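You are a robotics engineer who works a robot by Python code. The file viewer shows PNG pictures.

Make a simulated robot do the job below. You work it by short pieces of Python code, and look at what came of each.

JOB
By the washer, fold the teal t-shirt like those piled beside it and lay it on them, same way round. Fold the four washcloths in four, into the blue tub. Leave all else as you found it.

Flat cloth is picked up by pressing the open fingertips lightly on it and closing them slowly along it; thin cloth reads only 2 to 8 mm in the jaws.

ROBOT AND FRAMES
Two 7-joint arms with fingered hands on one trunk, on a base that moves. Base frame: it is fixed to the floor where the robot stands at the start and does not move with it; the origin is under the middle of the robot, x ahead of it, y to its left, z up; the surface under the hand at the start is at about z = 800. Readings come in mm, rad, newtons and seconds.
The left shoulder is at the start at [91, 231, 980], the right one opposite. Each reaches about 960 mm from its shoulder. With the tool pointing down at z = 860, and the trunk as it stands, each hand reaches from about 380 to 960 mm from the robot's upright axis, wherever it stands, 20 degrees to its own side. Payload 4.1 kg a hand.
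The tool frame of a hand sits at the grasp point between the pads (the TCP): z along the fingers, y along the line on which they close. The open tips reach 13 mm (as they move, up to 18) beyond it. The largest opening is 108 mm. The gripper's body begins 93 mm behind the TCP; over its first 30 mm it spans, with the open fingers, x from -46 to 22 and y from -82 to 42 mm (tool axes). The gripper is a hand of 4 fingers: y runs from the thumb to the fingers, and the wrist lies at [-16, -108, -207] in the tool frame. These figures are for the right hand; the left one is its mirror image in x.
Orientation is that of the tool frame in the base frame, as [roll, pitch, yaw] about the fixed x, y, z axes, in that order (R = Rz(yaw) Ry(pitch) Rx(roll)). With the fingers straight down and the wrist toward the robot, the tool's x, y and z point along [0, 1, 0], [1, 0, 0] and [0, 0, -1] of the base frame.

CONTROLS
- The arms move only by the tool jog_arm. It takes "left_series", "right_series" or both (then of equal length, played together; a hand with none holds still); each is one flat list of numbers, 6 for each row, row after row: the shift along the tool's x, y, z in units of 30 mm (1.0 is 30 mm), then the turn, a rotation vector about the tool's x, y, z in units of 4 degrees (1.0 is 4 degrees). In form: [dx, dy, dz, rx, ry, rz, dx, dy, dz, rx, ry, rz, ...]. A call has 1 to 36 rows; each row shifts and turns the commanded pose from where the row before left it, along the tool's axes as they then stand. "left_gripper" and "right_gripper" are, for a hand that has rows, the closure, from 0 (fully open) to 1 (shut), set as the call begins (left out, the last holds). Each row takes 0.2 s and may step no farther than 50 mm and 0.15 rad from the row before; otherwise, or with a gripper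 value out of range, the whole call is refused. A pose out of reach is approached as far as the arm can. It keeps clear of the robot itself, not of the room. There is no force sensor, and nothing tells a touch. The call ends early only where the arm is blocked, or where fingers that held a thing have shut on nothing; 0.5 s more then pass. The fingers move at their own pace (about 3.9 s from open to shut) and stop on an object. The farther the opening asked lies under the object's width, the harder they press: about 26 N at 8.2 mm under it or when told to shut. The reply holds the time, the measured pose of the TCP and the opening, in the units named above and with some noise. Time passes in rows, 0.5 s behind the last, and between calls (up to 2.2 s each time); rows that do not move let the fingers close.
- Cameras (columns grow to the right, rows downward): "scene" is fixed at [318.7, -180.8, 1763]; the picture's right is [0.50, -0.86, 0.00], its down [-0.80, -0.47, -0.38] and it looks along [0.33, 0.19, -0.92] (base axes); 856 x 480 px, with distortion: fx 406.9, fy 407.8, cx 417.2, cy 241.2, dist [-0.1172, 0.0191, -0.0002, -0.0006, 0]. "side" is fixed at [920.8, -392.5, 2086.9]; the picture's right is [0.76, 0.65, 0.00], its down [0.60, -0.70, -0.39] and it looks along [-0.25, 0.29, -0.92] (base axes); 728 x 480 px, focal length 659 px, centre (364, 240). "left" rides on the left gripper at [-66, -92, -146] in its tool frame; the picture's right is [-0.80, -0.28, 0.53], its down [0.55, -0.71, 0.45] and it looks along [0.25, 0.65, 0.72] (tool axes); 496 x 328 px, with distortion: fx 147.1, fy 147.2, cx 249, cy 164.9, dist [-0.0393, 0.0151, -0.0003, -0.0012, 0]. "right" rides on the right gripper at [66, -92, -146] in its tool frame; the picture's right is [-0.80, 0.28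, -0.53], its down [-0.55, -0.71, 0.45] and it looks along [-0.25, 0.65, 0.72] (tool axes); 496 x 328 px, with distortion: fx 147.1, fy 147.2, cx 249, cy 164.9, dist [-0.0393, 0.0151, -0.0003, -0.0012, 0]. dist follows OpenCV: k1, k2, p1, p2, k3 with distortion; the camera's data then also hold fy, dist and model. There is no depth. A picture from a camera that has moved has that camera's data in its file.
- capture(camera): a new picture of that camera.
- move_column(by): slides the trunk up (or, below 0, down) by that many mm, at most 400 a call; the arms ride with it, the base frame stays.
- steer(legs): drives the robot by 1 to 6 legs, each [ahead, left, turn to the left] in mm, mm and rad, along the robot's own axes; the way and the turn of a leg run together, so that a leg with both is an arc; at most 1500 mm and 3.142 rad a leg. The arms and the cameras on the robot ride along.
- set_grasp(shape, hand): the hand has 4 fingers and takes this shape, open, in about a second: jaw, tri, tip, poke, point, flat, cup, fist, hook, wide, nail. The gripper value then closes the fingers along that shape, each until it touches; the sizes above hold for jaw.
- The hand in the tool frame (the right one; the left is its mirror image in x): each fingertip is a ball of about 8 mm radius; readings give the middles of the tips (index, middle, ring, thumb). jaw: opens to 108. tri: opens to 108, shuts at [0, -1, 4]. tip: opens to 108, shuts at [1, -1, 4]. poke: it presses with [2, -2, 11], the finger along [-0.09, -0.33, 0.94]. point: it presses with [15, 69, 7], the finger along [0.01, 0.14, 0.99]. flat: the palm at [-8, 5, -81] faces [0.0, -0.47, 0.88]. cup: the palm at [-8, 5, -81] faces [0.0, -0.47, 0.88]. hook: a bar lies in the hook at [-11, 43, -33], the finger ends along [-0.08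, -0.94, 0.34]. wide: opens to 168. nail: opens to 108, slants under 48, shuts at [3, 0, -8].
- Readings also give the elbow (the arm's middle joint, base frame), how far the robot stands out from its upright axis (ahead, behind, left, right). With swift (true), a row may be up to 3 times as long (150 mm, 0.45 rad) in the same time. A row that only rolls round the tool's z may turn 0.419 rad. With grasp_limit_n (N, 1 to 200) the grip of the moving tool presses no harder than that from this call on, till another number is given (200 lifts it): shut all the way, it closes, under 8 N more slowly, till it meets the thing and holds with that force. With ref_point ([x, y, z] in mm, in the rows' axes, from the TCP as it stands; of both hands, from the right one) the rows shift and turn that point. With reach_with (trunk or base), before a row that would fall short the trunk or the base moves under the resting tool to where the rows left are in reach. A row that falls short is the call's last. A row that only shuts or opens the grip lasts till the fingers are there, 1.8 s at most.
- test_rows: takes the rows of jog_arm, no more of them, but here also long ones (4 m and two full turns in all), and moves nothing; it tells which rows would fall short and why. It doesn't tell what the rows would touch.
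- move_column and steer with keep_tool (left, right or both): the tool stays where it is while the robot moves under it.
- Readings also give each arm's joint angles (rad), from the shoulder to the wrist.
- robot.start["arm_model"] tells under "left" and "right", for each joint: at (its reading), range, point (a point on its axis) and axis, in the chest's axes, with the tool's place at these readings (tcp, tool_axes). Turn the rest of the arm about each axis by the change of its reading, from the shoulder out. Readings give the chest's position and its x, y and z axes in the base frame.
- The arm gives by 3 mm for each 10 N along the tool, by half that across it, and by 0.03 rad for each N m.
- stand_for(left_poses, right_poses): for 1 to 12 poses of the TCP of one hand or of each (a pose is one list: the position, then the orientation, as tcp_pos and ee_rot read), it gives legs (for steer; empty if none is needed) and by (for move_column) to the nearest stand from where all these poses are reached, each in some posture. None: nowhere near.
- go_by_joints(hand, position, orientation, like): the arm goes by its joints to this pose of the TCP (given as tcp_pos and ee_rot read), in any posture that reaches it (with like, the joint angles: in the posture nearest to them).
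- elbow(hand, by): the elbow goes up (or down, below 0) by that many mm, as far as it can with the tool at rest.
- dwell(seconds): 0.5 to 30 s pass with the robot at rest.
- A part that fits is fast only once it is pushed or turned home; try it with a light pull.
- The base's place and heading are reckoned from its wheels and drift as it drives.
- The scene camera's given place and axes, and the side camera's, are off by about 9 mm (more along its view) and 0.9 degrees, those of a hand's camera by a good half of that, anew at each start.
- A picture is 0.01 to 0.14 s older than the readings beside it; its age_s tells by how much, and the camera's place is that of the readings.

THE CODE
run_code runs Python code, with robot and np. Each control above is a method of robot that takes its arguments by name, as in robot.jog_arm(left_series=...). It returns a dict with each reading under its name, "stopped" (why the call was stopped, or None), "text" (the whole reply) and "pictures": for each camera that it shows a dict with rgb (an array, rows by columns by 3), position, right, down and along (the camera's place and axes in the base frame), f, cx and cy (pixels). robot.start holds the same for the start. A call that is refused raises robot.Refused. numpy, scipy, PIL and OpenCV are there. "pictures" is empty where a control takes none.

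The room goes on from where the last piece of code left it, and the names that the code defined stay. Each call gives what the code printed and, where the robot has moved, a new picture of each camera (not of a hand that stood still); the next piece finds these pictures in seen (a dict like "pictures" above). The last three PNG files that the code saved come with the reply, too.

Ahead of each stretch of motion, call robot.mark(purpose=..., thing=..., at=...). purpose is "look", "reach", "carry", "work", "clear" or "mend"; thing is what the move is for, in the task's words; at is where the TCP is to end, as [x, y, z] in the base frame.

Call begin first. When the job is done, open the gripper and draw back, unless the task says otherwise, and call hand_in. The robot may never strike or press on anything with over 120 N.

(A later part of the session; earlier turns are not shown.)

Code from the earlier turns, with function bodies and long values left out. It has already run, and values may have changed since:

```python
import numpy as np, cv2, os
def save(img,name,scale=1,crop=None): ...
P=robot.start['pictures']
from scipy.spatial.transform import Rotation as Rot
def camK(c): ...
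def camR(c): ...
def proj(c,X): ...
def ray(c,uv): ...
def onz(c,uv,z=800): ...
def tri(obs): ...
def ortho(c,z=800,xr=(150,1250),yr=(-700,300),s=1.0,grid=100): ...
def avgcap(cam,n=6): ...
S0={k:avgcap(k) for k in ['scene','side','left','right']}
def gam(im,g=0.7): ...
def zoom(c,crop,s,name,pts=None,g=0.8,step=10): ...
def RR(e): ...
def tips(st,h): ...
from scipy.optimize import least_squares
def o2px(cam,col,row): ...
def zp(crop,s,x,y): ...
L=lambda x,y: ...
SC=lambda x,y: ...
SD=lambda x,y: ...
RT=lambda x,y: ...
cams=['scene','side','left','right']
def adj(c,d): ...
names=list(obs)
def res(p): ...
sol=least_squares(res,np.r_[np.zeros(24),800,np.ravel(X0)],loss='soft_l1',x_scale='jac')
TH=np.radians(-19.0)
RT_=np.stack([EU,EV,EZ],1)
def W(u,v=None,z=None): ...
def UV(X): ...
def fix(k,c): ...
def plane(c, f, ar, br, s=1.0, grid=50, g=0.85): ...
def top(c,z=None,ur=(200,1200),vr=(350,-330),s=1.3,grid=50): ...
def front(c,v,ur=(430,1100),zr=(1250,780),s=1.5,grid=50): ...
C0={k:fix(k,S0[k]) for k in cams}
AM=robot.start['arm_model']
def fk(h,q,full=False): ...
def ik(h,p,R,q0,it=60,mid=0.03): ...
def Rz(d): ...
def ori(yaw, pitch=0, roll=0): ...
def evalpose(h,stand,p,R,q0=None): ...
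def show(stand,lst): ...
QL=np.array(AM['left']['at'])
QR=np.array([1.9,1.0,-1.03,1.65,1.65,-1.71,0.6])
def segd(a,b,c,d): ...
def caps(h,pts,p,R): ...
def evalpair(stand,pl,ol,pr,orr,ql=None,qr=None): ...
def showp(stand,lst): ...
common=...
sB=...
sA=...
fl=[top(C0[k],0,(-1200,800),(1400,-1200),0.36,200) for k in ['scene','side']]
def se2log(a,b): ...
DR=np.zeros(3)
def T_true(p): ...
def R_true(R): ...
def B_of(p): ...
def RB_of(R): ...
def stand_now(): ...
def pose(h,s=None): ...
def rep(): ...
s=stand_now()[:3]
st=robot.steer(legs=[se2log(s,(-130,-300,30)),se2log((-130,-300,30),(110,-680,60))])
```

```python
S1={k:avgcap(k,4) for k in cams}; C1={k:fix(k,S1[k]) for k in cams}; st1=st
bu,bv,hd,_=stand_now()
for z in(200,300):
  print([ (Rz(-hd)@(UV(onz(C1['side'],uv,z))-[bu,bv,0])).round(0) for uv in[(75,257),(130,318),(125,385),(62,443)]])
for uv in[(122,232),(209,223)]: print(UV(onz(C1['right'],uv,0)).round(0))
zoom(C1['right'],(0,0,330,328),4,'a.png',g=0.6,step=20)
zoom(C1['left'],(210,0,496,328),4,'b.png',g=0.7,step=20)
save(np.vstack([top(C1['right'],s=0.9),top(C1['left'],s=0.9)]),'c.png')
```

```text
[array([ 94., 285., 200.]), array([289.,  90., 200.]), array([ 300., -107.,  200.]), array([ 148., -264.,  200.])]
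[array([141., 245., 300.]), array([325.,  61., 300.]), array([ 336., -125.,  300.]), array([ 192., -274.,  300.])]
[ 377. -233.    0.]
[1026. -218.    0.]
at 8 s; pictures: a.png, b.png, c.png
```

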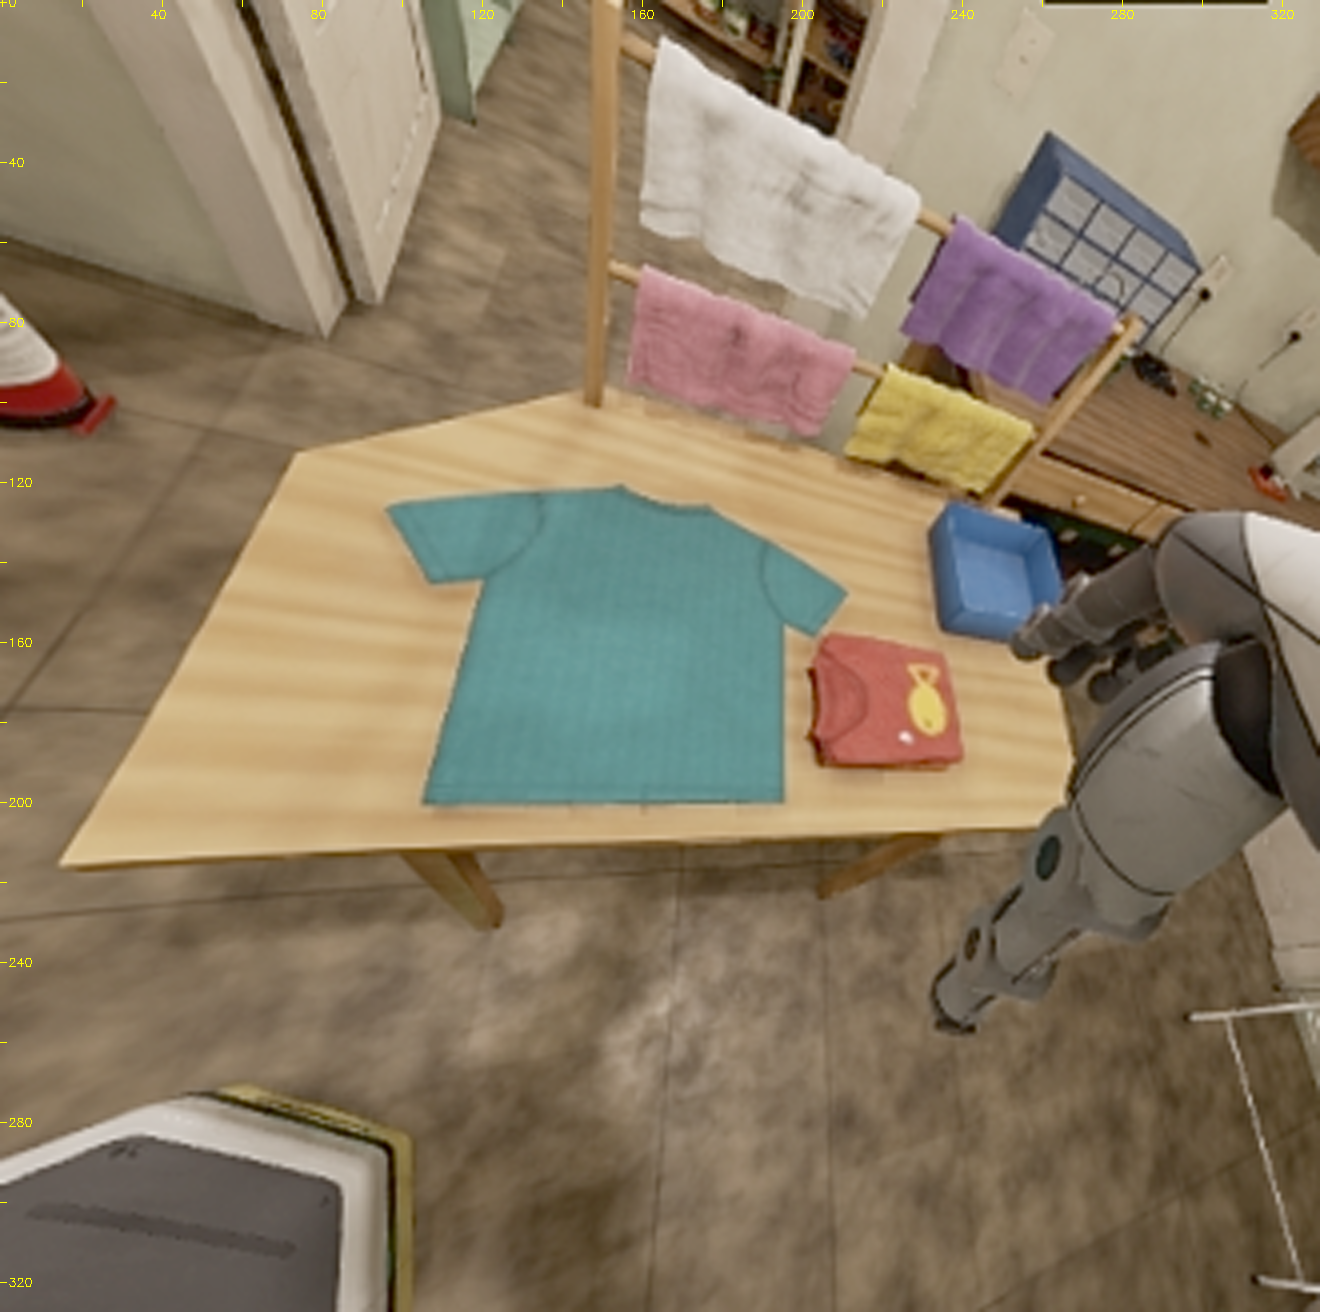

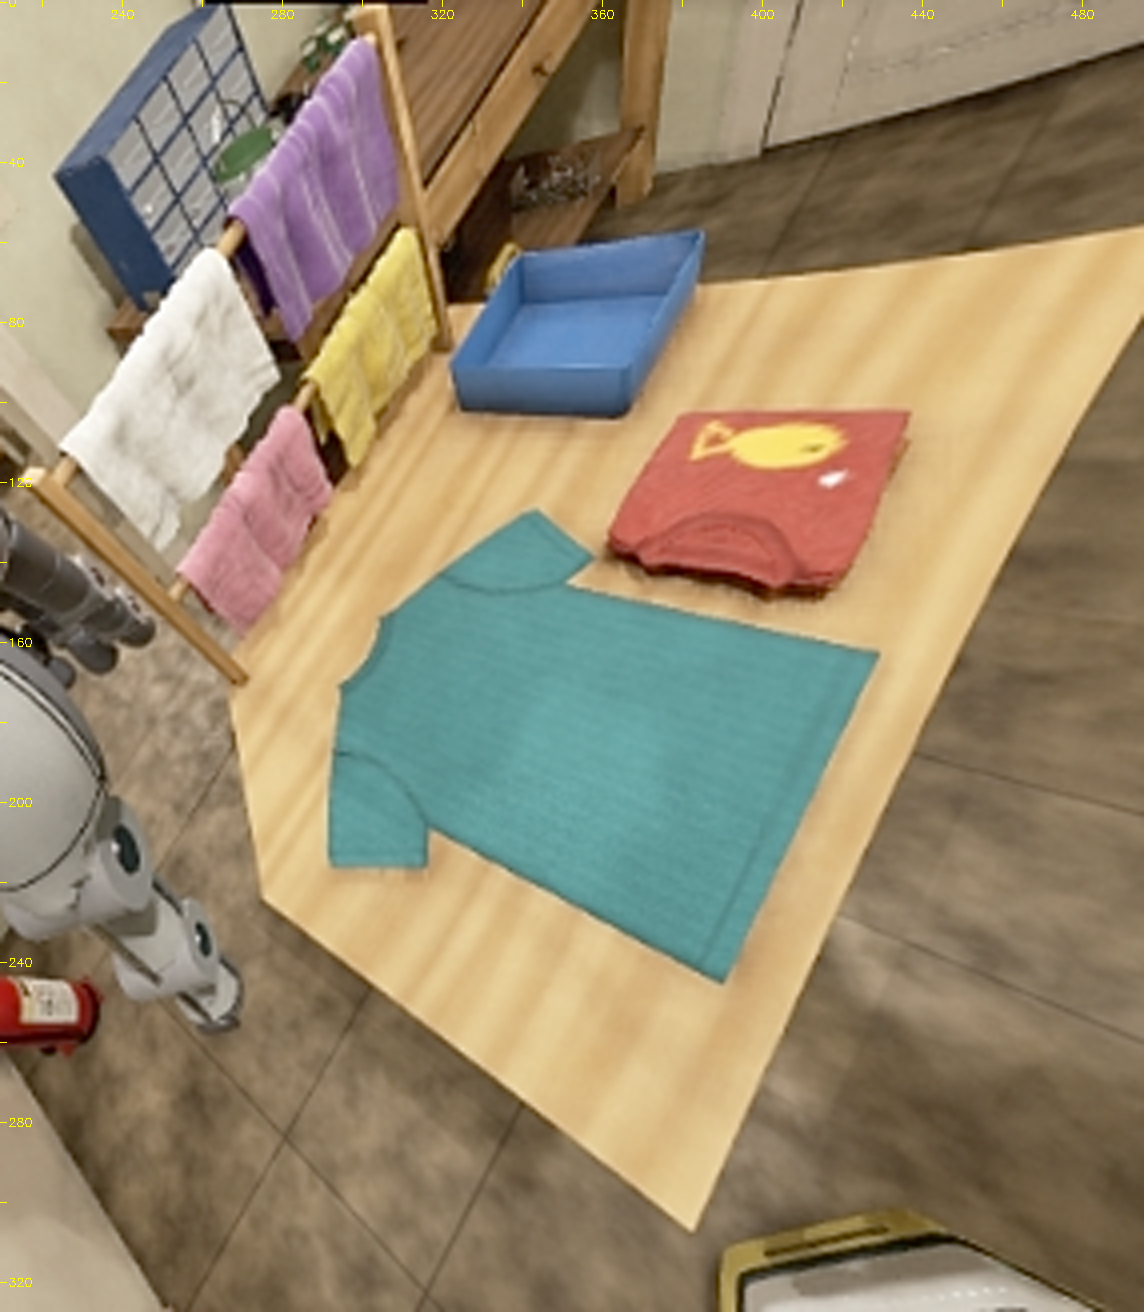

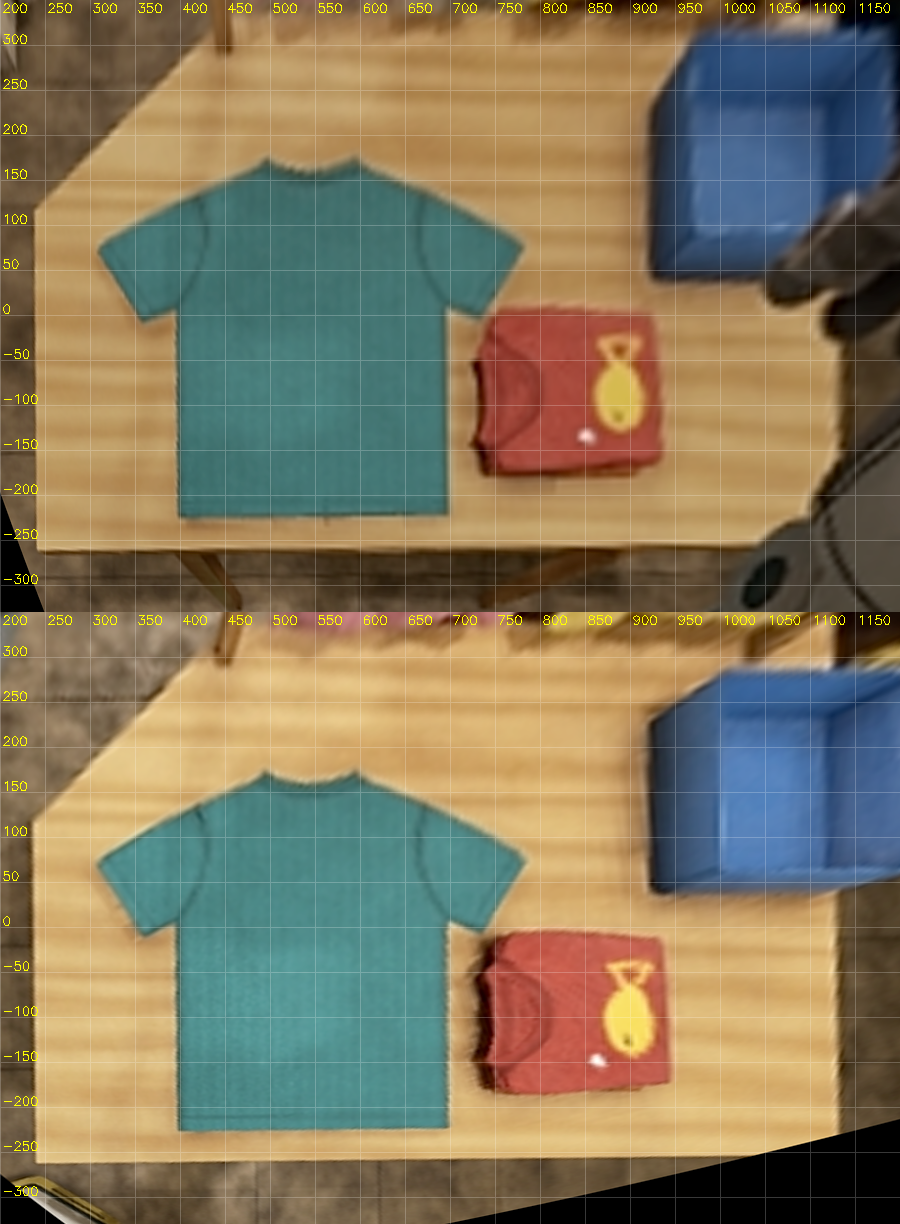

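```python
st=robot.steer(legs=[se2log(stand_now()[:3],(545,-690,90))]); rep()
S2={k:avgcap(k,4) for k in cams}; C2={k:fix(k,S2[k]) for k in cams}; st2=st
save(np.vstack([top(C2['right'],s=0.9),top(C2['left'],s=0.9)]),'c.png')
```

```text
t 10.7 stopped None stand [ 548.  -689.4   90.2 1122.4]
  left [ 393.1  -31.4 1302.4] z [-0. -0. -1.] y [-0.01  1.   -0.  ] open 107.8 q [ 1.91  1.   -1.03  1.65  1.49 -1.72  1.07] elbow [ 137. -311. 1329.]
  right [ 831.3 -134.  1311.5] z [-0. -0. -1.] y [-0.01  1.   -0.  ] open 107.8 q [ 1.96  1.39 -1.08  1.53 -1.49  1.71 -2.52] elbow [1064. -415. 1334.]
at 11 s; pictures: scene, right, left, side, c.png
```

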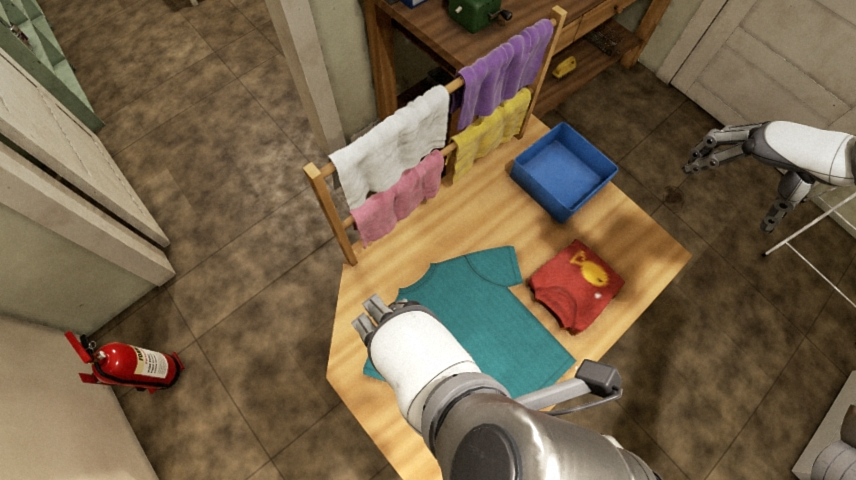

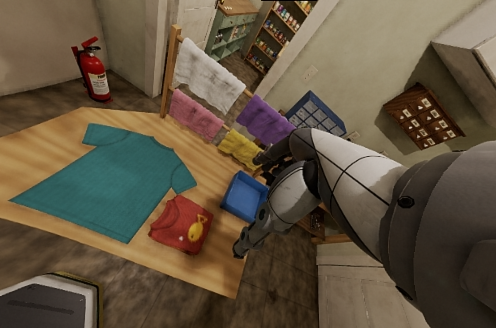

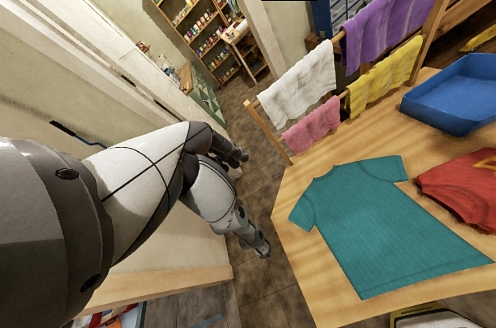

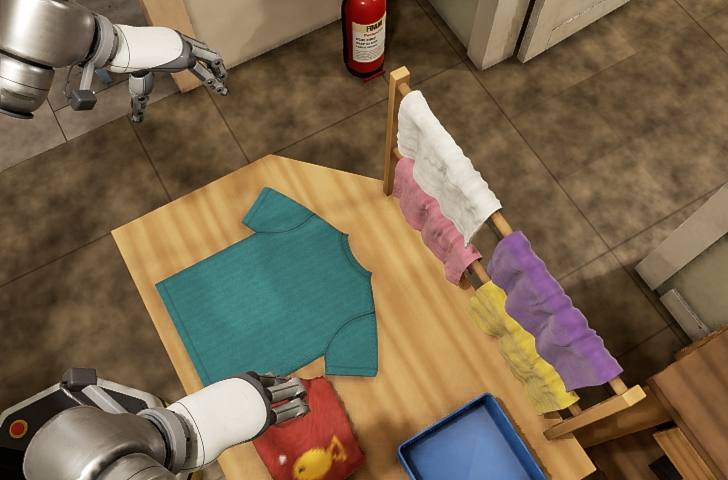

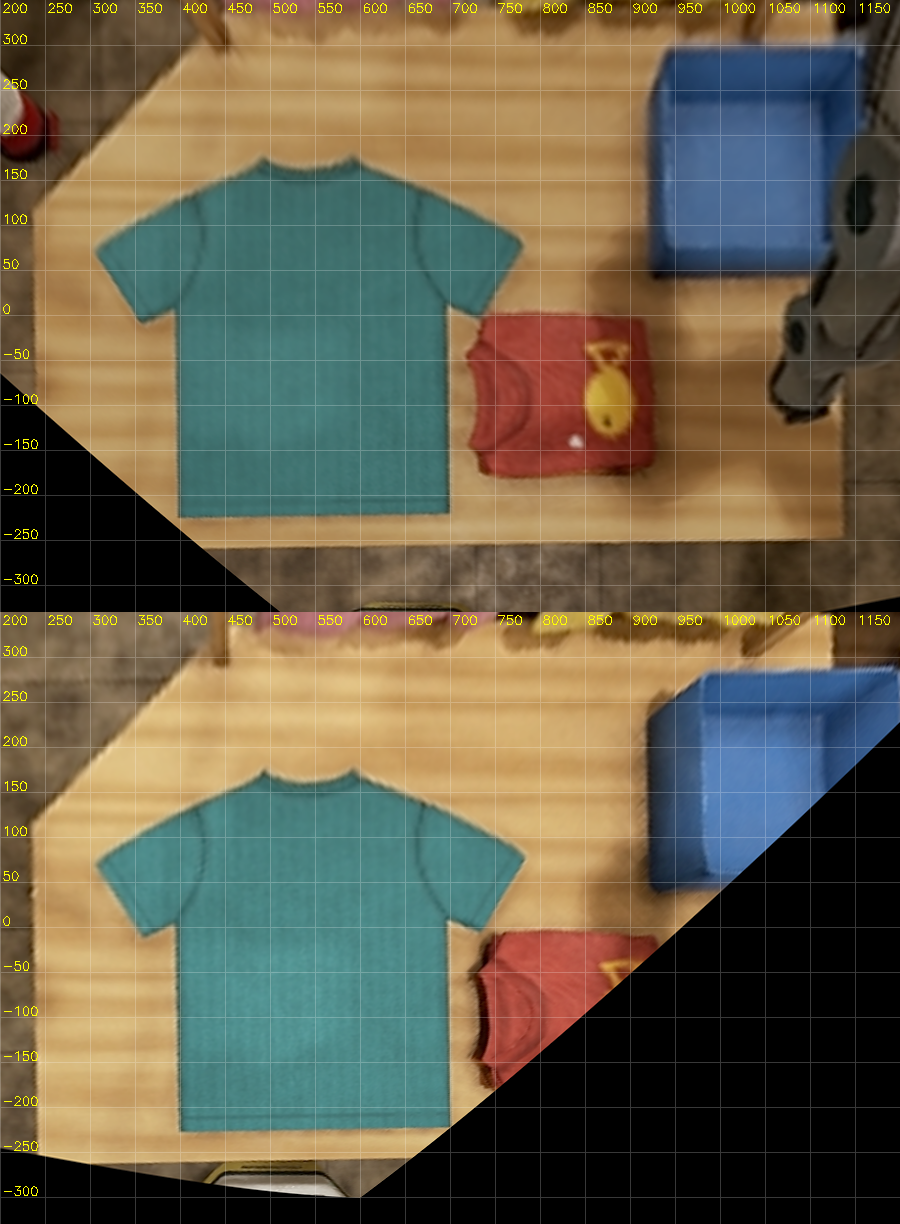

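```python
from scipy.ndimage import map_coordinates
def rg(c):
    im=(c['rgb'].astype(float)/255); return im[...,0]-0.5*(im[...,1]+im[...,2])
def edgepts(c,a,b,z=803,f=None,w=14,n=14,t0=.15,t1=.85,thr=0.12):
    # subpixel edge points near the segment a-b (table axes); returns pixel coords
    F=rg(c) if f is None else f; a=np.array(a,float);b=np.array(b,float); d=(b-a)/np.linalg.norm(b-a); nn=np.array([-d[1],d[0]]); out=[]
    s=np.arange(-w,w+.01,.25)
    for t in np.linspace(t0,t1,n):
        Q=a+(b-a)*t+s[:,None]*nn; uv=proj(c,W(np.c_[Q,np.full(len(s),z)]))
        if not np.isfinite(uv).all() or uv.min()<2 or uv[:,0].max()>F.shape[1]-3 or uv[:,1].max()>F.shape[0]-3: continue
        v=map_coordinates(F,[uv[:,1],uv[:,0]],order=1); lo,hi=v[:8].mean(),v[-8:].mean()
        if abs(hi-lo)<thr or min(lo,hi)>-0.05 or max(lo,hi)<0.08: continue
        m=(v-(lo+hi)/2)*np.sign(hi-lo); k=np.where((m[:-1]<0)&(m[1:]>=0))[0]
        if len(k)!=1: continue
        k=k[0]; al=-m[k]/(m[k+1]-m[k]); out.append(uv[k]*(1-al)+uv[k+1]*al)
    return np.array(out)
segs=[((401,-228),(701,-227)),((701,-227),(702,3)),((401,-228),(398,2)),((789,71),(745,0)),((311,72),(361,-11)),((789,71),(680,132)),((311,72),(420,132))]
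views=[('scene',S1['scene'],0),('side',S1['side'],0),('left',S0['left'],0),('right',S0['right'],0),('left',S1['left'],1),('right',S1['right'],1),('left',S2['left'],2),('right',S2['right'],2)]
E=[[edgepts(fix(k,c),*s) for s in segs] for k,c,_ in views]
print([[len(e) for e in x] for x in E])
def drift(c,dr):
    c=dict(c); R=RT_@Rz(dr[2])@RT_.T
    c['position']=R@c['position']+W(dr[0],dr[1],0)
    for a in('right','down','along'): c[a]=R@c[a]
    return c
def fixD(k,c,d):
    if k in('scene','side'): return adj(c,d)
    R0=camR(P[k]); R=camR(c); return adj(c,np.r_[R.T@(R0@d[:3]),R.T@(R0@d[3:])])
def rays(c,uv):
    K,d=camK(c); n=cv2.undistortPointsIter(np.array(uv,float)[:,None],K,d,None,None,(3,100,1e-9))[:,0]; return np.c_[n,np.ones(len(n))]
NR=[[rays(c,e) if len(e) else None for e in x] for (k,c,_),x in zip(views,E)]
n0=len(sol.x)
def res2(p):
    r=list(res(p[:n0])); drs=[np.zeros(3),p[n0:n0+3],p[n0+3:n0+6]]; ln=p[n0+6:].reshape(-1,2); zt=p[24]
    for (k,c,di),x in zip(views,NR):
        i=cams.index(k); cc=drift(fixD(k,c,p[6*i:6*i+6]),drs[di]); R=camR(cc)
        for (a,b),l,nr in zip(segs,ln,x):
            if nr is None: continue
            v=nr@R; t=(zt-cc['position'][2])/v[:,2]; Q=UV(cc['position']+v*t[:,None])[:,:2]
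            a=np.array(a,float);b=np.array(b,float);Ln=np.linalg.norm(b-a);d=(b-a)/Ln;nn=np.array([-d[1],d[0]])
            s=(Q-a)@d/Ln; r+=list(((Q-a)@nn-l[0]*(1-s)-l[1]*s)/1.5)
    return np.array(r)
sol2=least_squares(res2,np.r_[sol.x,np.zeros(6+2*len(segs))],loss='soft_l1',x_scale='jac')
p=sol2.x; print(p[:24].reshape(4,6),p[24],p[n0:n0+6],p[n0+6:].reshape(-1,2),np.sqrt(np.mean(res2(p)**2)))
cov=np.linalg.pinv(sol2.jac.T@sol2.jac); print('sd z',np.sqrt(cov[24,24]),np.sqrt(np.diag(cov)[n0:n0+6]))
for n,x in zip(names,p[25:n0].reshape(-1,3)): print(n,UV(x).round(0))
```

```text
[[14, 14, 14, 14, 7, 14, 9], [14, 14, 14, 14, 14, 14, 14], [0, 1, 0, 14, 0, 14, 0], [12, 14, 5, 14, 0, 14, 3], [14, 14, 14, 14, 14, 14, 14], [14, 14, 14, 14, 14, 14, 14], [14, 14, 14, 14, 14, 14, 14], [14, 14, 14, 14, 14, 14, 14]]
[[  2.542   2.696 -16.515   0.002  -0.002   0.008]
 [ -8.675  -1.869  -2.69   -0.001  -0.004   0.001]
 [ -3.525  -1.979  -0.988   0.002  -0.004  -0.007]
 [ -5.117   2.845   5.245   0.006  -0.008   0.004]] 807.9039841309254 [ 5.505  3.038 -0.551  6.312  6.569 -1.068] [[ 3.327  2.728]
 [ 0.734  0.706]
 [-1.488 -4.424]
 [ 1.299  0.465]
 [ 2.492  3.946]
 [-3.989 -3.762]
 [ 2.485  1.397]] 0.4432993772945341
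sd z 1.981598358513685 [1.239 1.703 0.113 1.616 1.728 0.108]
sl_far_out [789.  71. 808.]
sl_far_in [739. -11. 809.]
pit_far [703.   4. 806.]
col_far [603. 170. 807.]
col_near [502. 172. 807.]
sl_near_out [315.  72. 808.]
sl_near_in [365. -11. 808.]
pit_near [401.   3. 808.]
hem_near [ 404. -225.  808.]
tab_nl [247. 117. 808.]
tab_fr [1135. -258.  808.]
hem_far [ 701. -226.  808.]
tab_fl [1138.  334.  807.]
postN_foot [467. 289. 808.]
tub_nl [928. 224. 879.]
tub_nr [930.  31. 883.]
tub_fl [1119.  225.  883.]
tub_fr [1116.   32.  885.]
postF_top [1044.  303. 1214.]
pile_fl [914. -22. 829.]
pile_fr [ 919. -177.  833.]
at 11 s; pictures: none, as the robot has not moved
```

```python
from scipy.spatial.transform import Slerp
from scipy.interpolate import PchipInterpolator, CubicSpline
D={k:p[6*i:6*i+6].copy() for i,k in enumerate(cams)}; DR=p[n0+3:n0+6].copy(); ZT=807
def cam(k,c):
    c=fixD(k,c,D[k]); return c if k in('scene','side') else drift(c,DR)
def look(ks=cams,n=3): return {k:cam(k,avgcap(k,n)) for k in ks}
cmd={h:pose(h) for h in('left','right')}
def sync(*hs):
    for h in hs or('left','right'): cmd[h]=pose(h)
def rows_of(h,seq):
    p,R=cmd[h]; out=[]
    for q,Q in seq:
        out+=list(R.T@(np.array(q,float)-p)/30)+list(np.degrees(Rot.from_matrix(R.T@Q).as_rotvec())/4); p,R=np.array(q,float),Q
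    return [float(x) for x in out]
def path(h,wps,n,ease=True,start=None,ts=None):
    p0,R0=start or cmd[h]; Ps=[np.array(p0,float)]; Rs=[R0]
    for w in wps:
        Ps.append(np.array(w[0],float)); o=w[1] if len(w)>1 else None
        Rs.append(Rs[-1] if o is None else (o if isinstance(o,np.ndarray) else ori(*o)))
    if ts is None:
        d=[max(np.linalg.norm(Ps[i+1]-Ps[i]),330*np.linalg.norm(Rot.from_matrix(Rs[i].T@Rs[i+1]).as_rotvec()),1e-3) for i in range(len(wps))]
        ts=np.r_[0,np.cumsum(d)]/np.sum(d)
    s=np.arange(1,n+1)/n
    if ease: s=0.5*s+0.5*(0.5-0.5*np.cos(np.pi*s))
    s=np.clip(s,0,1); f=PchipInterpolator(ts,np.array(Ps)); sl=Slerp(ts,Rot.from_matrix(np.array(Rs)))
    return [(f(x),sl(x).as_matrix()) for x in s]
def mkargs(L,R):
    a={}
    if L is not None: a['left_series']=rows_of('left',L)
    if R is not None: a['right_series']=rows_of('right',R)
    return a
def test(L=None,R=None): return robot.test_rows(**mkargs(L,R))['text']
def clo(w): return float(np.clip(1-w/108,0,1))
def play(L=None,R=None,wl=None,wr=None,quiet=False,**kw):
    global st
    a=mkargs(L,R)
    if wl is not None: a['left_gripper']=clo(wl)
    if wr is not None: a['right_gripper']=clo(wr)
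    st=robot.jog_arm(**a,**kw)
    for h,s in(('left',L),('right',R)):
        if s is not None:
            cmd[h]=(np.array(s[-1][0],float),s[-1][1]); p,Q=pose(h)
            if not quiet: print(' ',h,'at',p.round(1),'off',(p-cmd[h][0]).round(1),'rot',np.degrees(Rot.from_matrix(Q@cmd[h][1].T).as_rotvec()).round(1),'open',st[h+'_opening'],'tips',np.round(st[h+'_fingertips'],0).tolist())
    if st['stopped']: print('STOPPED',st['stopped']); print(st['text'])
    return st
def mark(purpose,thing,p): robot.mark(purpose=purpose,thing=thing,at=[float(x) for x in B_of(p)])
def gbj(h,p,o,q0):
    global st
    R=ori(*o); q=evalpose(h,stand_now(),p,R,q0)[0]
    st=robot.go_by_joints(hand=h,position=[float(x) for x in B_of(p)],orientation=[float(x) for x in Rot.from_matrix(RB_of(R)).as_euler('xyz')],like=[float(x) for x in q])
    cmd[h]=(np.array(p,float),R)
mark('reach','teal t-shirt',(752,55,835))
gbj('right',(770,20,1020),(170,),QR); rep()
Lp=path('left',[((560,-170,1050),(40,)),((675,-210,835),(0,))],18); Rp=path('right',[((752,55,835),(180,))],18)
print(test(Lp,Rp))
```

```text
t 16.1 stopped None stand [ 541.4 -693.    89.1 1122.4]
  left [ 397.6  -32.6 1302.5] z [-0. -0. -1.] y [ 0.01  1.   -0.  ] open 107.8 q [ 1.91  1.   -1.03  1.66  1.49 -1.72  1.07] elbow [ 137. -309. 1330.]
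  right [ 770.1   20.2 1019.3] z [ 0.  0. -1.] y [-0.98  0.17 -0.  ] open 107.8 q [ 1.33  0.97 -0.85  1.41  1.93 -1.4  -0.69] elbow [1009. -296. 1150.]
every row is in reach
left fingertips at the last pose, as now bent (base frame): [[623.0, -440.0, 832.0], [630.0, -422.0, 832.0], [636.0, -405.0, 836.0], [512.0, -387.0, 834.0]]
right fingertips at the last pose, as now bent (base frame): [[664.0, -173.0, 831.0], [669.0, -155.0, 831.0], [674.0, -138.0, 835.0], [785.0, -196.0, 833.0]]
at 16 s; pictures: scene, right, side
```

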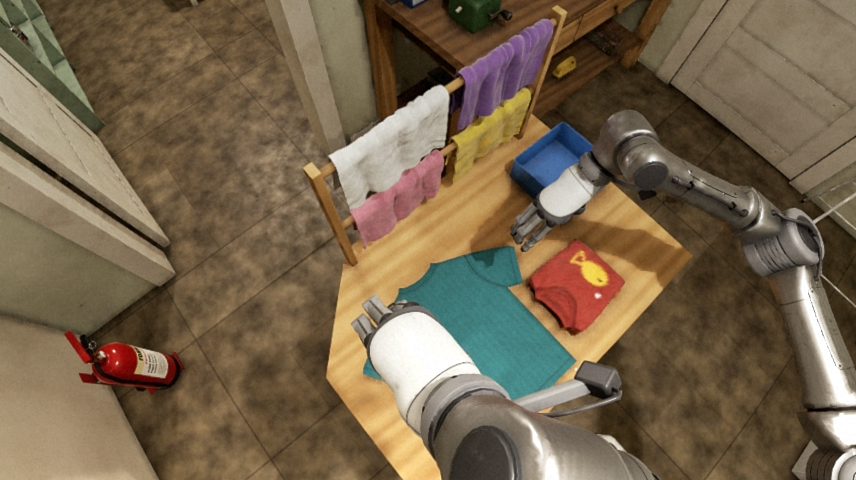

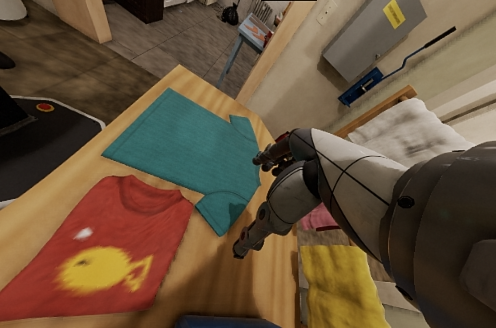

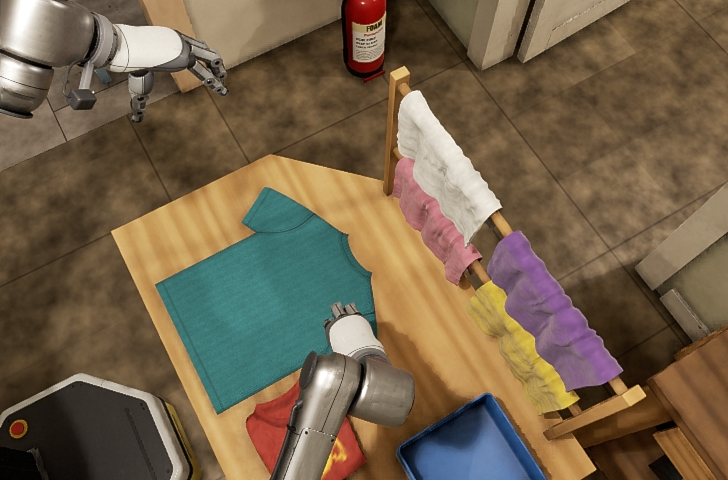

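```python
play(Lp,Rp,wl=34,wr=34); rep()
def tp(h): 
    p,R=pose(h); return p+np.array(st[h+'_fingertips'])@R.T
def view(k,X,half=60,s=8,C=None,pts=None):
    c=(C or CC)[k]; uv=proj(c,W(np.array(X,float))); H,Wd=c['rgb'].shape[:2]
    x0=int(np.clip(uv[0]-half,0,Wd-2*half)); y0=int(np.clip(uv[1]-half,0,H-2*half))
    im=np.ascontiguousarray(cv2.resize(gam(c['rgb'],.75)[y0:y0+2*half,x0:x0+2*half],None,fx=s,fy=s,interpolation=cv2.INTER_CUBIC))
    for Q in (pts if pts is not None else []):
        q=proj(c,W(np.array(Q,float))); cv2.circle(im,(int((q[0]-x0+.5)*s),int((q[1]-y0+.5)*s)),3,(255,0,0),1)
    return im
def hands(name='a.png',half=60,s=6,pts=True):
    save(np.hstack([view(h,pose(h)[0],half,s,pts=tp(h) if pts else None) for h in('left','right')]),name)
CC=look(); hands(); print(tp('left'),tp('right'))
```

```text
left at [ 674.2 -210.4  836.1] off [-0.8 -0.4  1.1] rot [ 0.   0.1 -0. ] open 35.2 tips [[-9.0, 26.0, 3.0], [11.0, 24.0, 4.0], [26.0, 25.0, -0.0], [2.0, -25.0, 4.0]]
  right at [752.1  55.3 835. ] off [0.1 0.3 0. ] rot [-0.1 -0.2 -0.1] open 33.6 tips [[8.0, 24.0, 4.0], [-10.0, 25.0, 4.0], [-26.0, 25.0, 0.0], [-2.0, -25.0, 3.0]]
t 20.7 stopped None stand [ 541.4 -693.    89.1 1123.1]
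  left [ 674.2 -210.4  836.1] z [-0.  0. -1.] y [ 1. -0. -0.] open 35.2 q [ 1.26  0.54 -1.34  2.05  1.18 -0.92  0.22] elbow [ 224. -233. 1052.]
  right [752.1  55.3 835. ] z [ 0. -0. -1.] y [-1.  0. -0.] open 33.6 q [ 1.18  0.72 -0.91  1.08  1.84 -1.35 -1.11] elbow [ 945. -266. 1062.]
[[ 699.658 -219.868  832.659]
 [ 697.873 -199.666  831.762]
 [ 699.293 -184.467  836.16 ]
 [ 649.267 -208.426  832.44 ]] [[727.853  46.791 830.73 ]
 [727.476  65.491 830.891]
 [727.381  81.399 834.659]
 [777.261  57.433 832.286]]
at 21 s; pictures: scene, right, left, side, a.png
```

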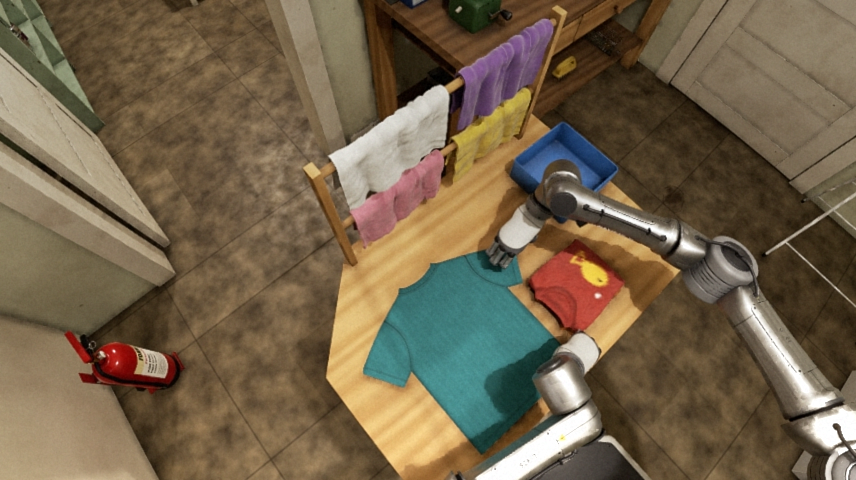

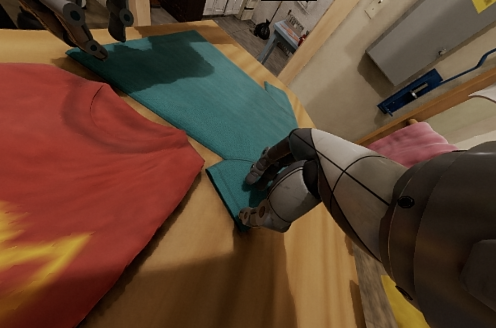

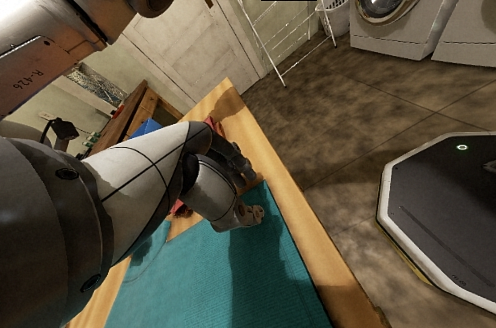

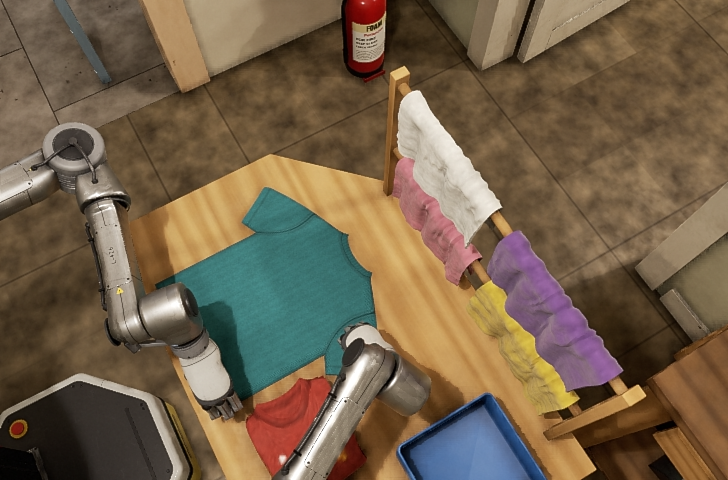

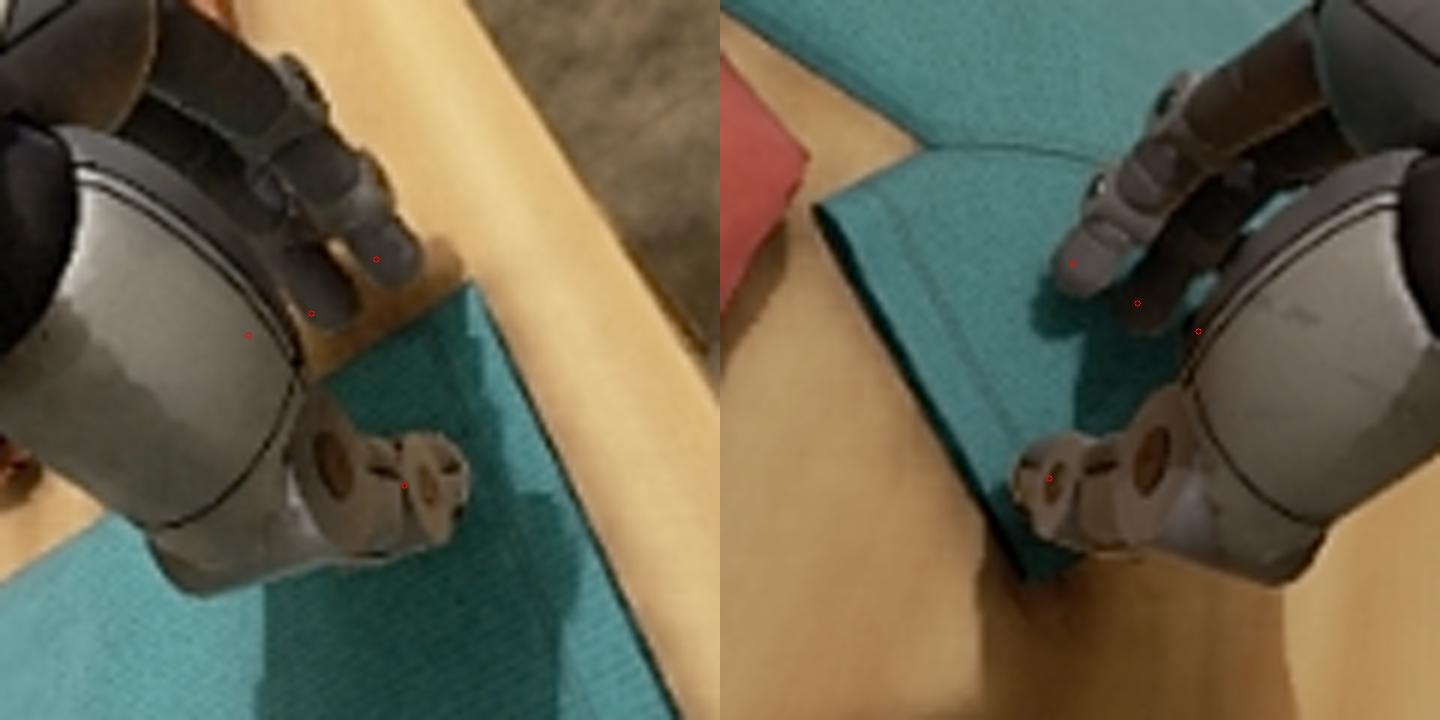

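```python
def topm(k,ctr,z=None,half=70,s=5,pts=None,grid=20,C=None):
    ur=(int(ctr[0]-half),int(ctr[0]+half)); vr=(int(ctr[1]+half),int(ctr[1]-half))
    im=top((C or CC)[k],z,ur,vr,s,grid)
    for Q in(pts if pts is not None else []): cv2.circle(im,(int((Q[0]-ur[0])*s),int((vr[0]-Q[1])*s)),int(8*s),(255,0,0),1)
    return im
save(np.hstack([topm('left',(680,-200),pts=tp('left')),topm('right',(760,40),pts=tp('right'))]),'a.png')
zoom(CC['right'],(0,0,260,260),5,'b.png',g=0.6,step=20)
```

```text
at 21 s; pictures: a.png, b.png
```

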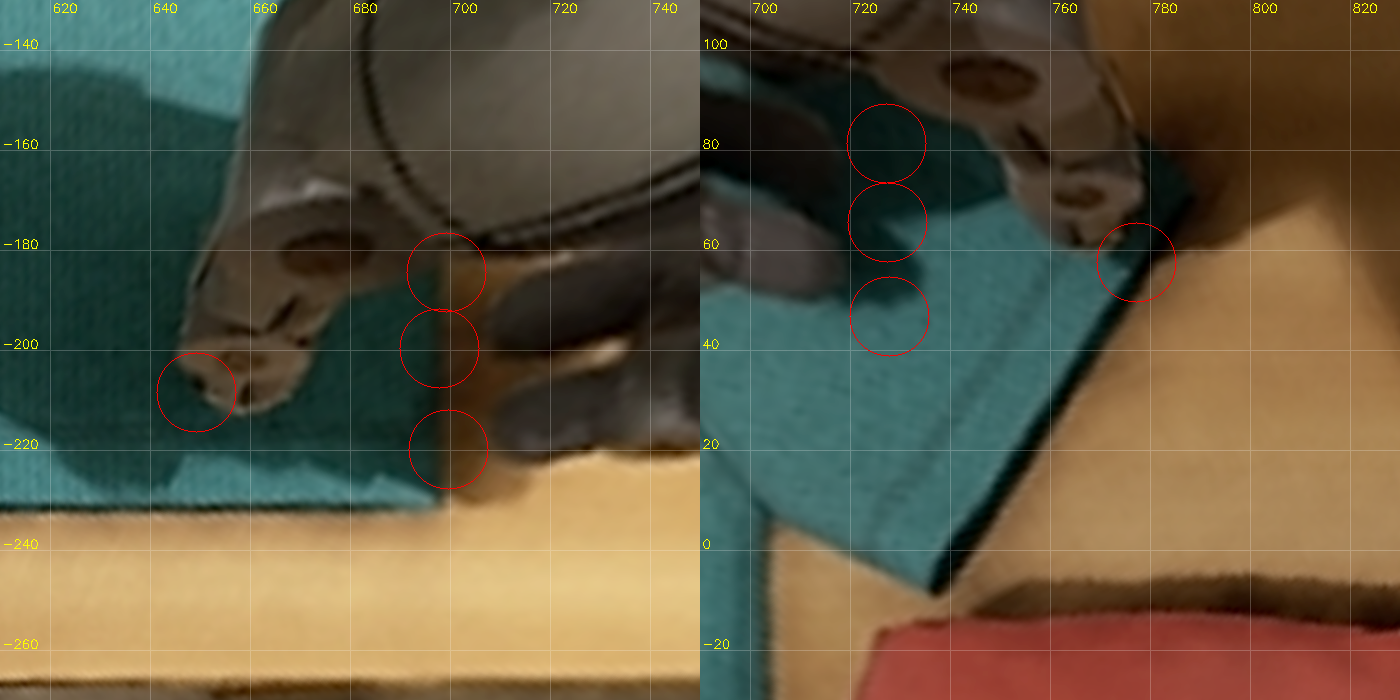

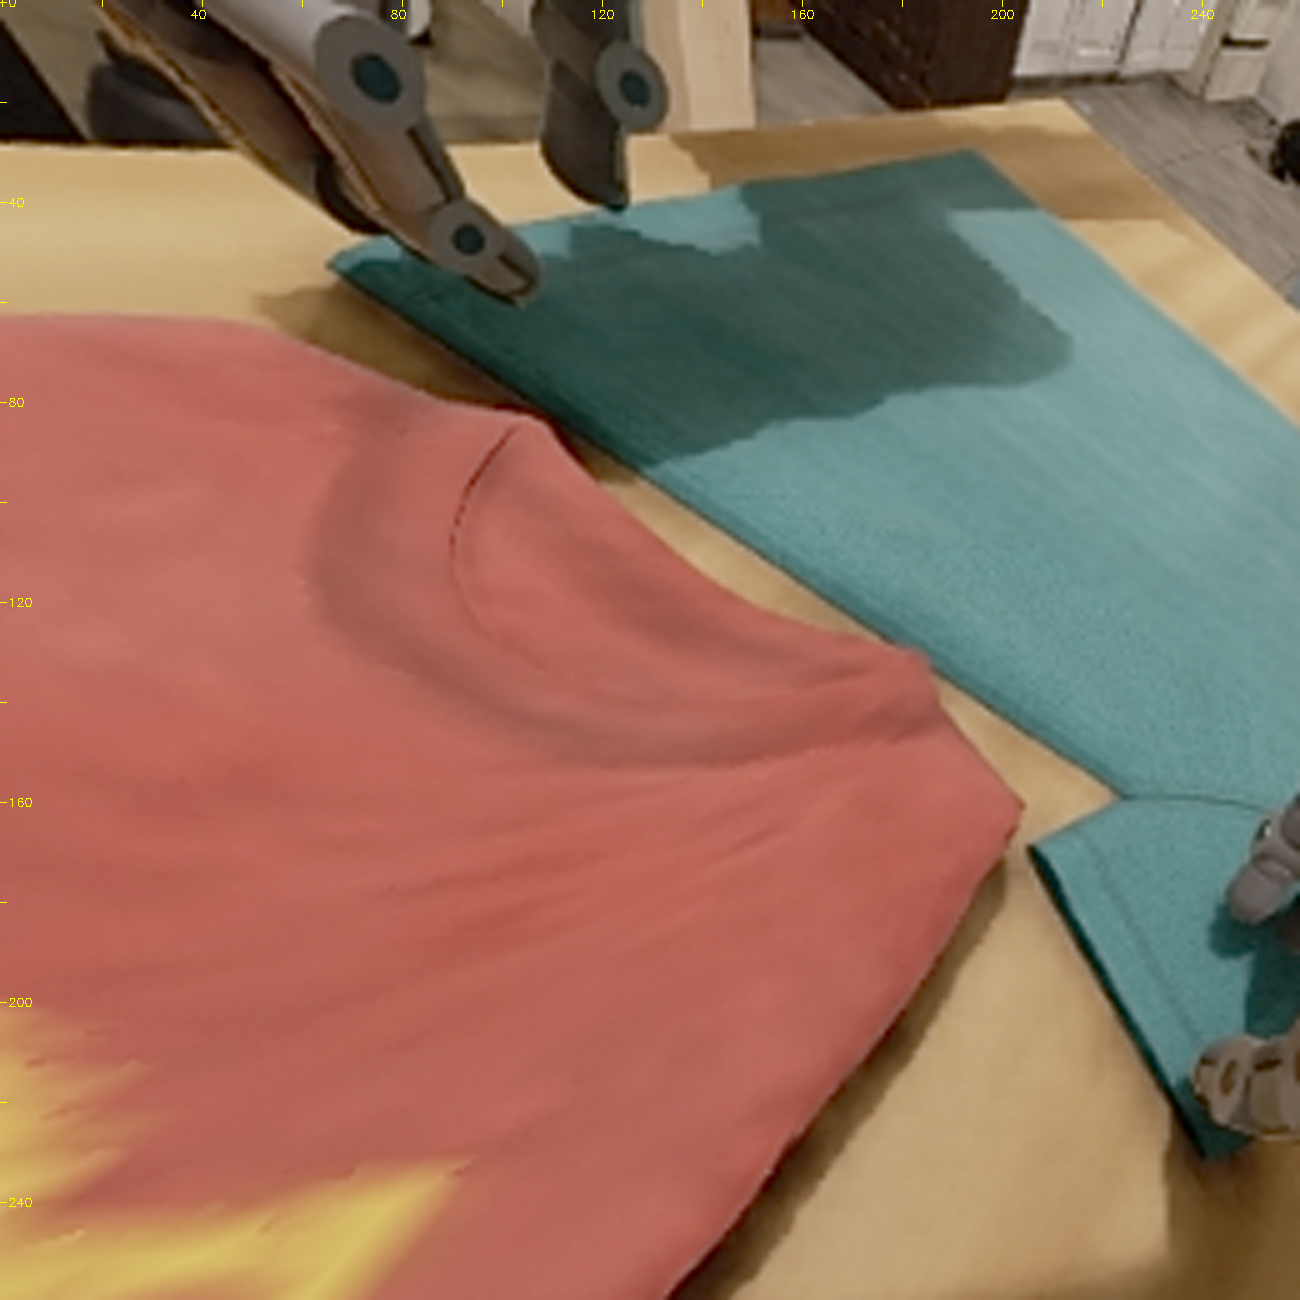

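```python
Lp=path('left',[((681,-213,826),),((682,-213,815),)],4); Rp=path('right',[((758,55,826),),((759,55,815),)],4)
play(Lp,Rp); CC=look(); hands(half=50,s=7)
print(tp('left'),tp('right'))
```

```text
left at [ 680.4 -213.4  816. ] off [-1.6 -0.4  1. ] rot [ 0.   0.1 -0. ] open 35.2 tips [[-9.0, 26.0, 3.0], [11.0, 24.0, 4.0], [26.0, 25.0, -0.0], [2.0, -25.0, 4.0]]
  right at [759.5  55.4 815.6] off [0.5 0.4 0.6] rot [-0.1 -0.1 -0.1] open 33.6 tips [[9.0, 25.0, 4.0], [-10.0, 25.0, 4.0], [-26.0, 25.0, 0.0], [-2.0, -25.0, 3.0]]
[[ 705.862 -222.8    812.559]
 [ 704.078 -202.599  811.662]
 [ 705.497 -187.4    816.06 ]
 [ 655.471 -211.359  812.34 ]] [[734.751  46.548 811.178]
 [734.774  65.649 811.54 ]
 [734.687  81.556 815.308]
 [784.562  57.59  812.836]]
at 22 s; pictures: scene, right, left, side, a.png
```

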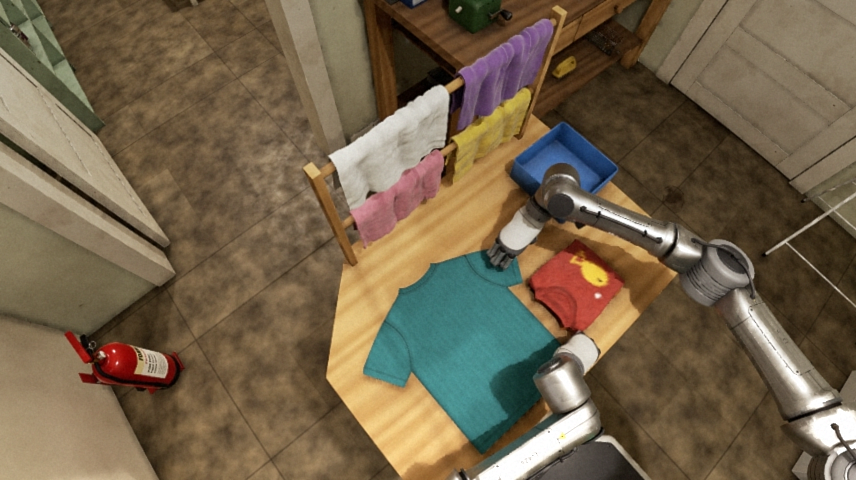

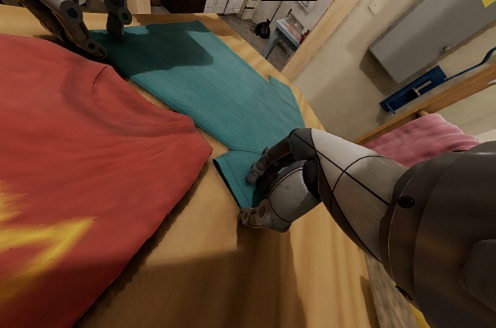

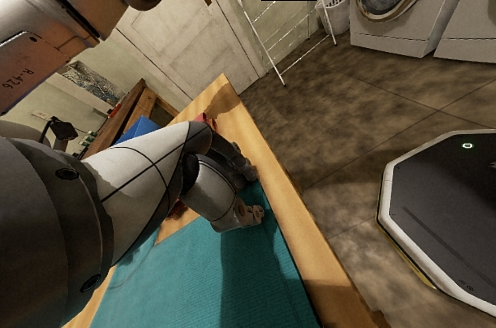

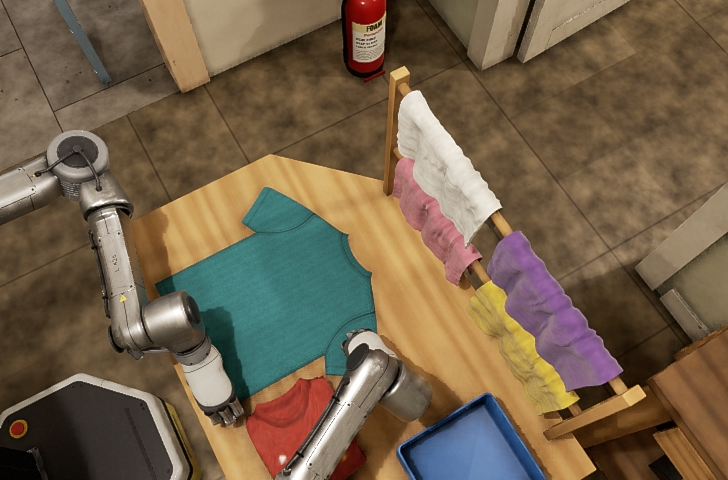

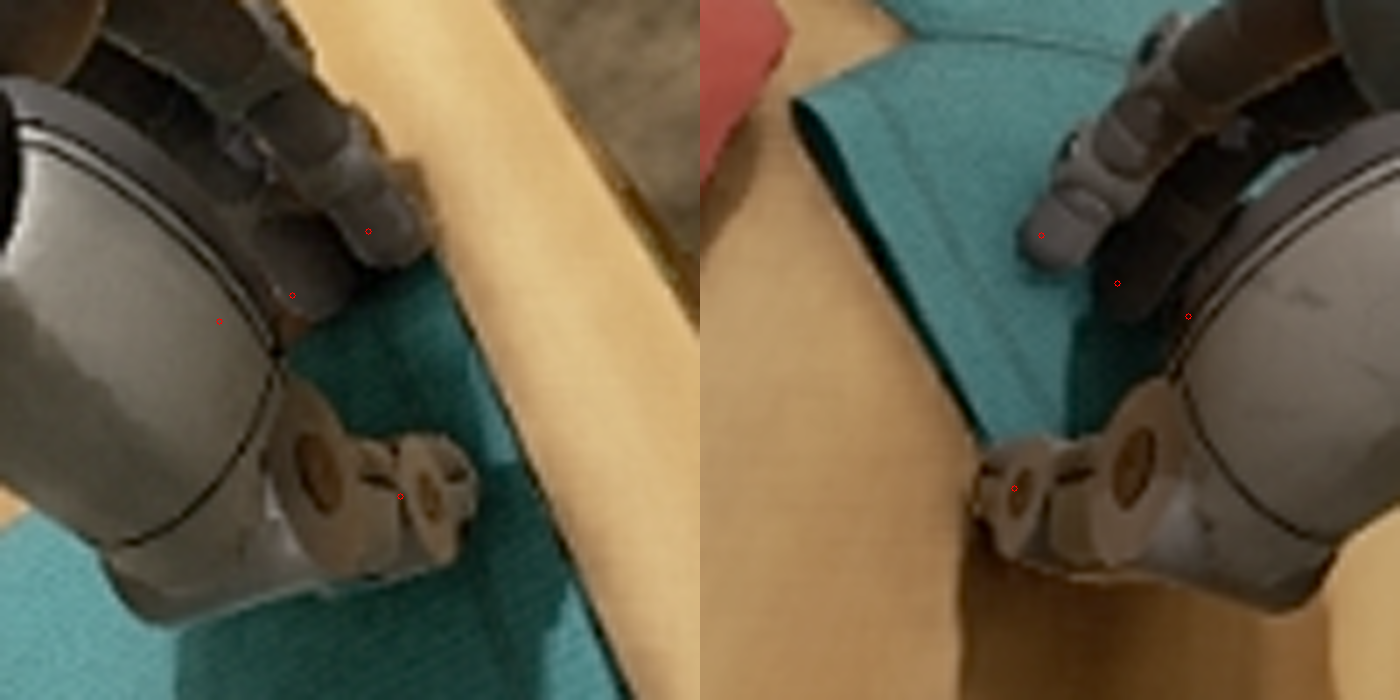

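```python
play(path('left',[((682,-213,811),)],1),path('right',[((759,55,811.5),)],1)); CC=look(['left','right']); hands(half=50,s=7)
print(st['left_fingertips'],st['right_fingertips'])
```

```text
left at [ 680.4 -213.5  813.6] off [-1.6 -0.5  2.6] rot [ 0.   0.1 -0. ] open 35.2 tips [[-9.0, 26.0, 3.0], [11.0, 24.0, 4.0], [26.0, 25.0, -0.0], [2.0, -25.0, 4.0]]
  right at [759.   55.3 814.8] off [-0.   0.3  3.3] rot [ 0.   0.1 -0.1] open 33.3 tips [[8.0, 24.0, 4.0], [-10.0, 25.0, 4.0], [-26.0, 25.0, 0.0], [-2.0, -25.0, 3.0]]
[[-9.4, 25.5, 3.4], [10.8, 23.7, 4.3], [26.0, 25.1, -0.1], [2.0, -24.9, 3.7]] [[8.4, 23.8, 4.3], [-9.9, 25.2, 4.2], [-26.1, 24.8, 0.2], [-2.2, -25.1, 2.8]]
at 23 s; pictures: scene, side, a.png
```

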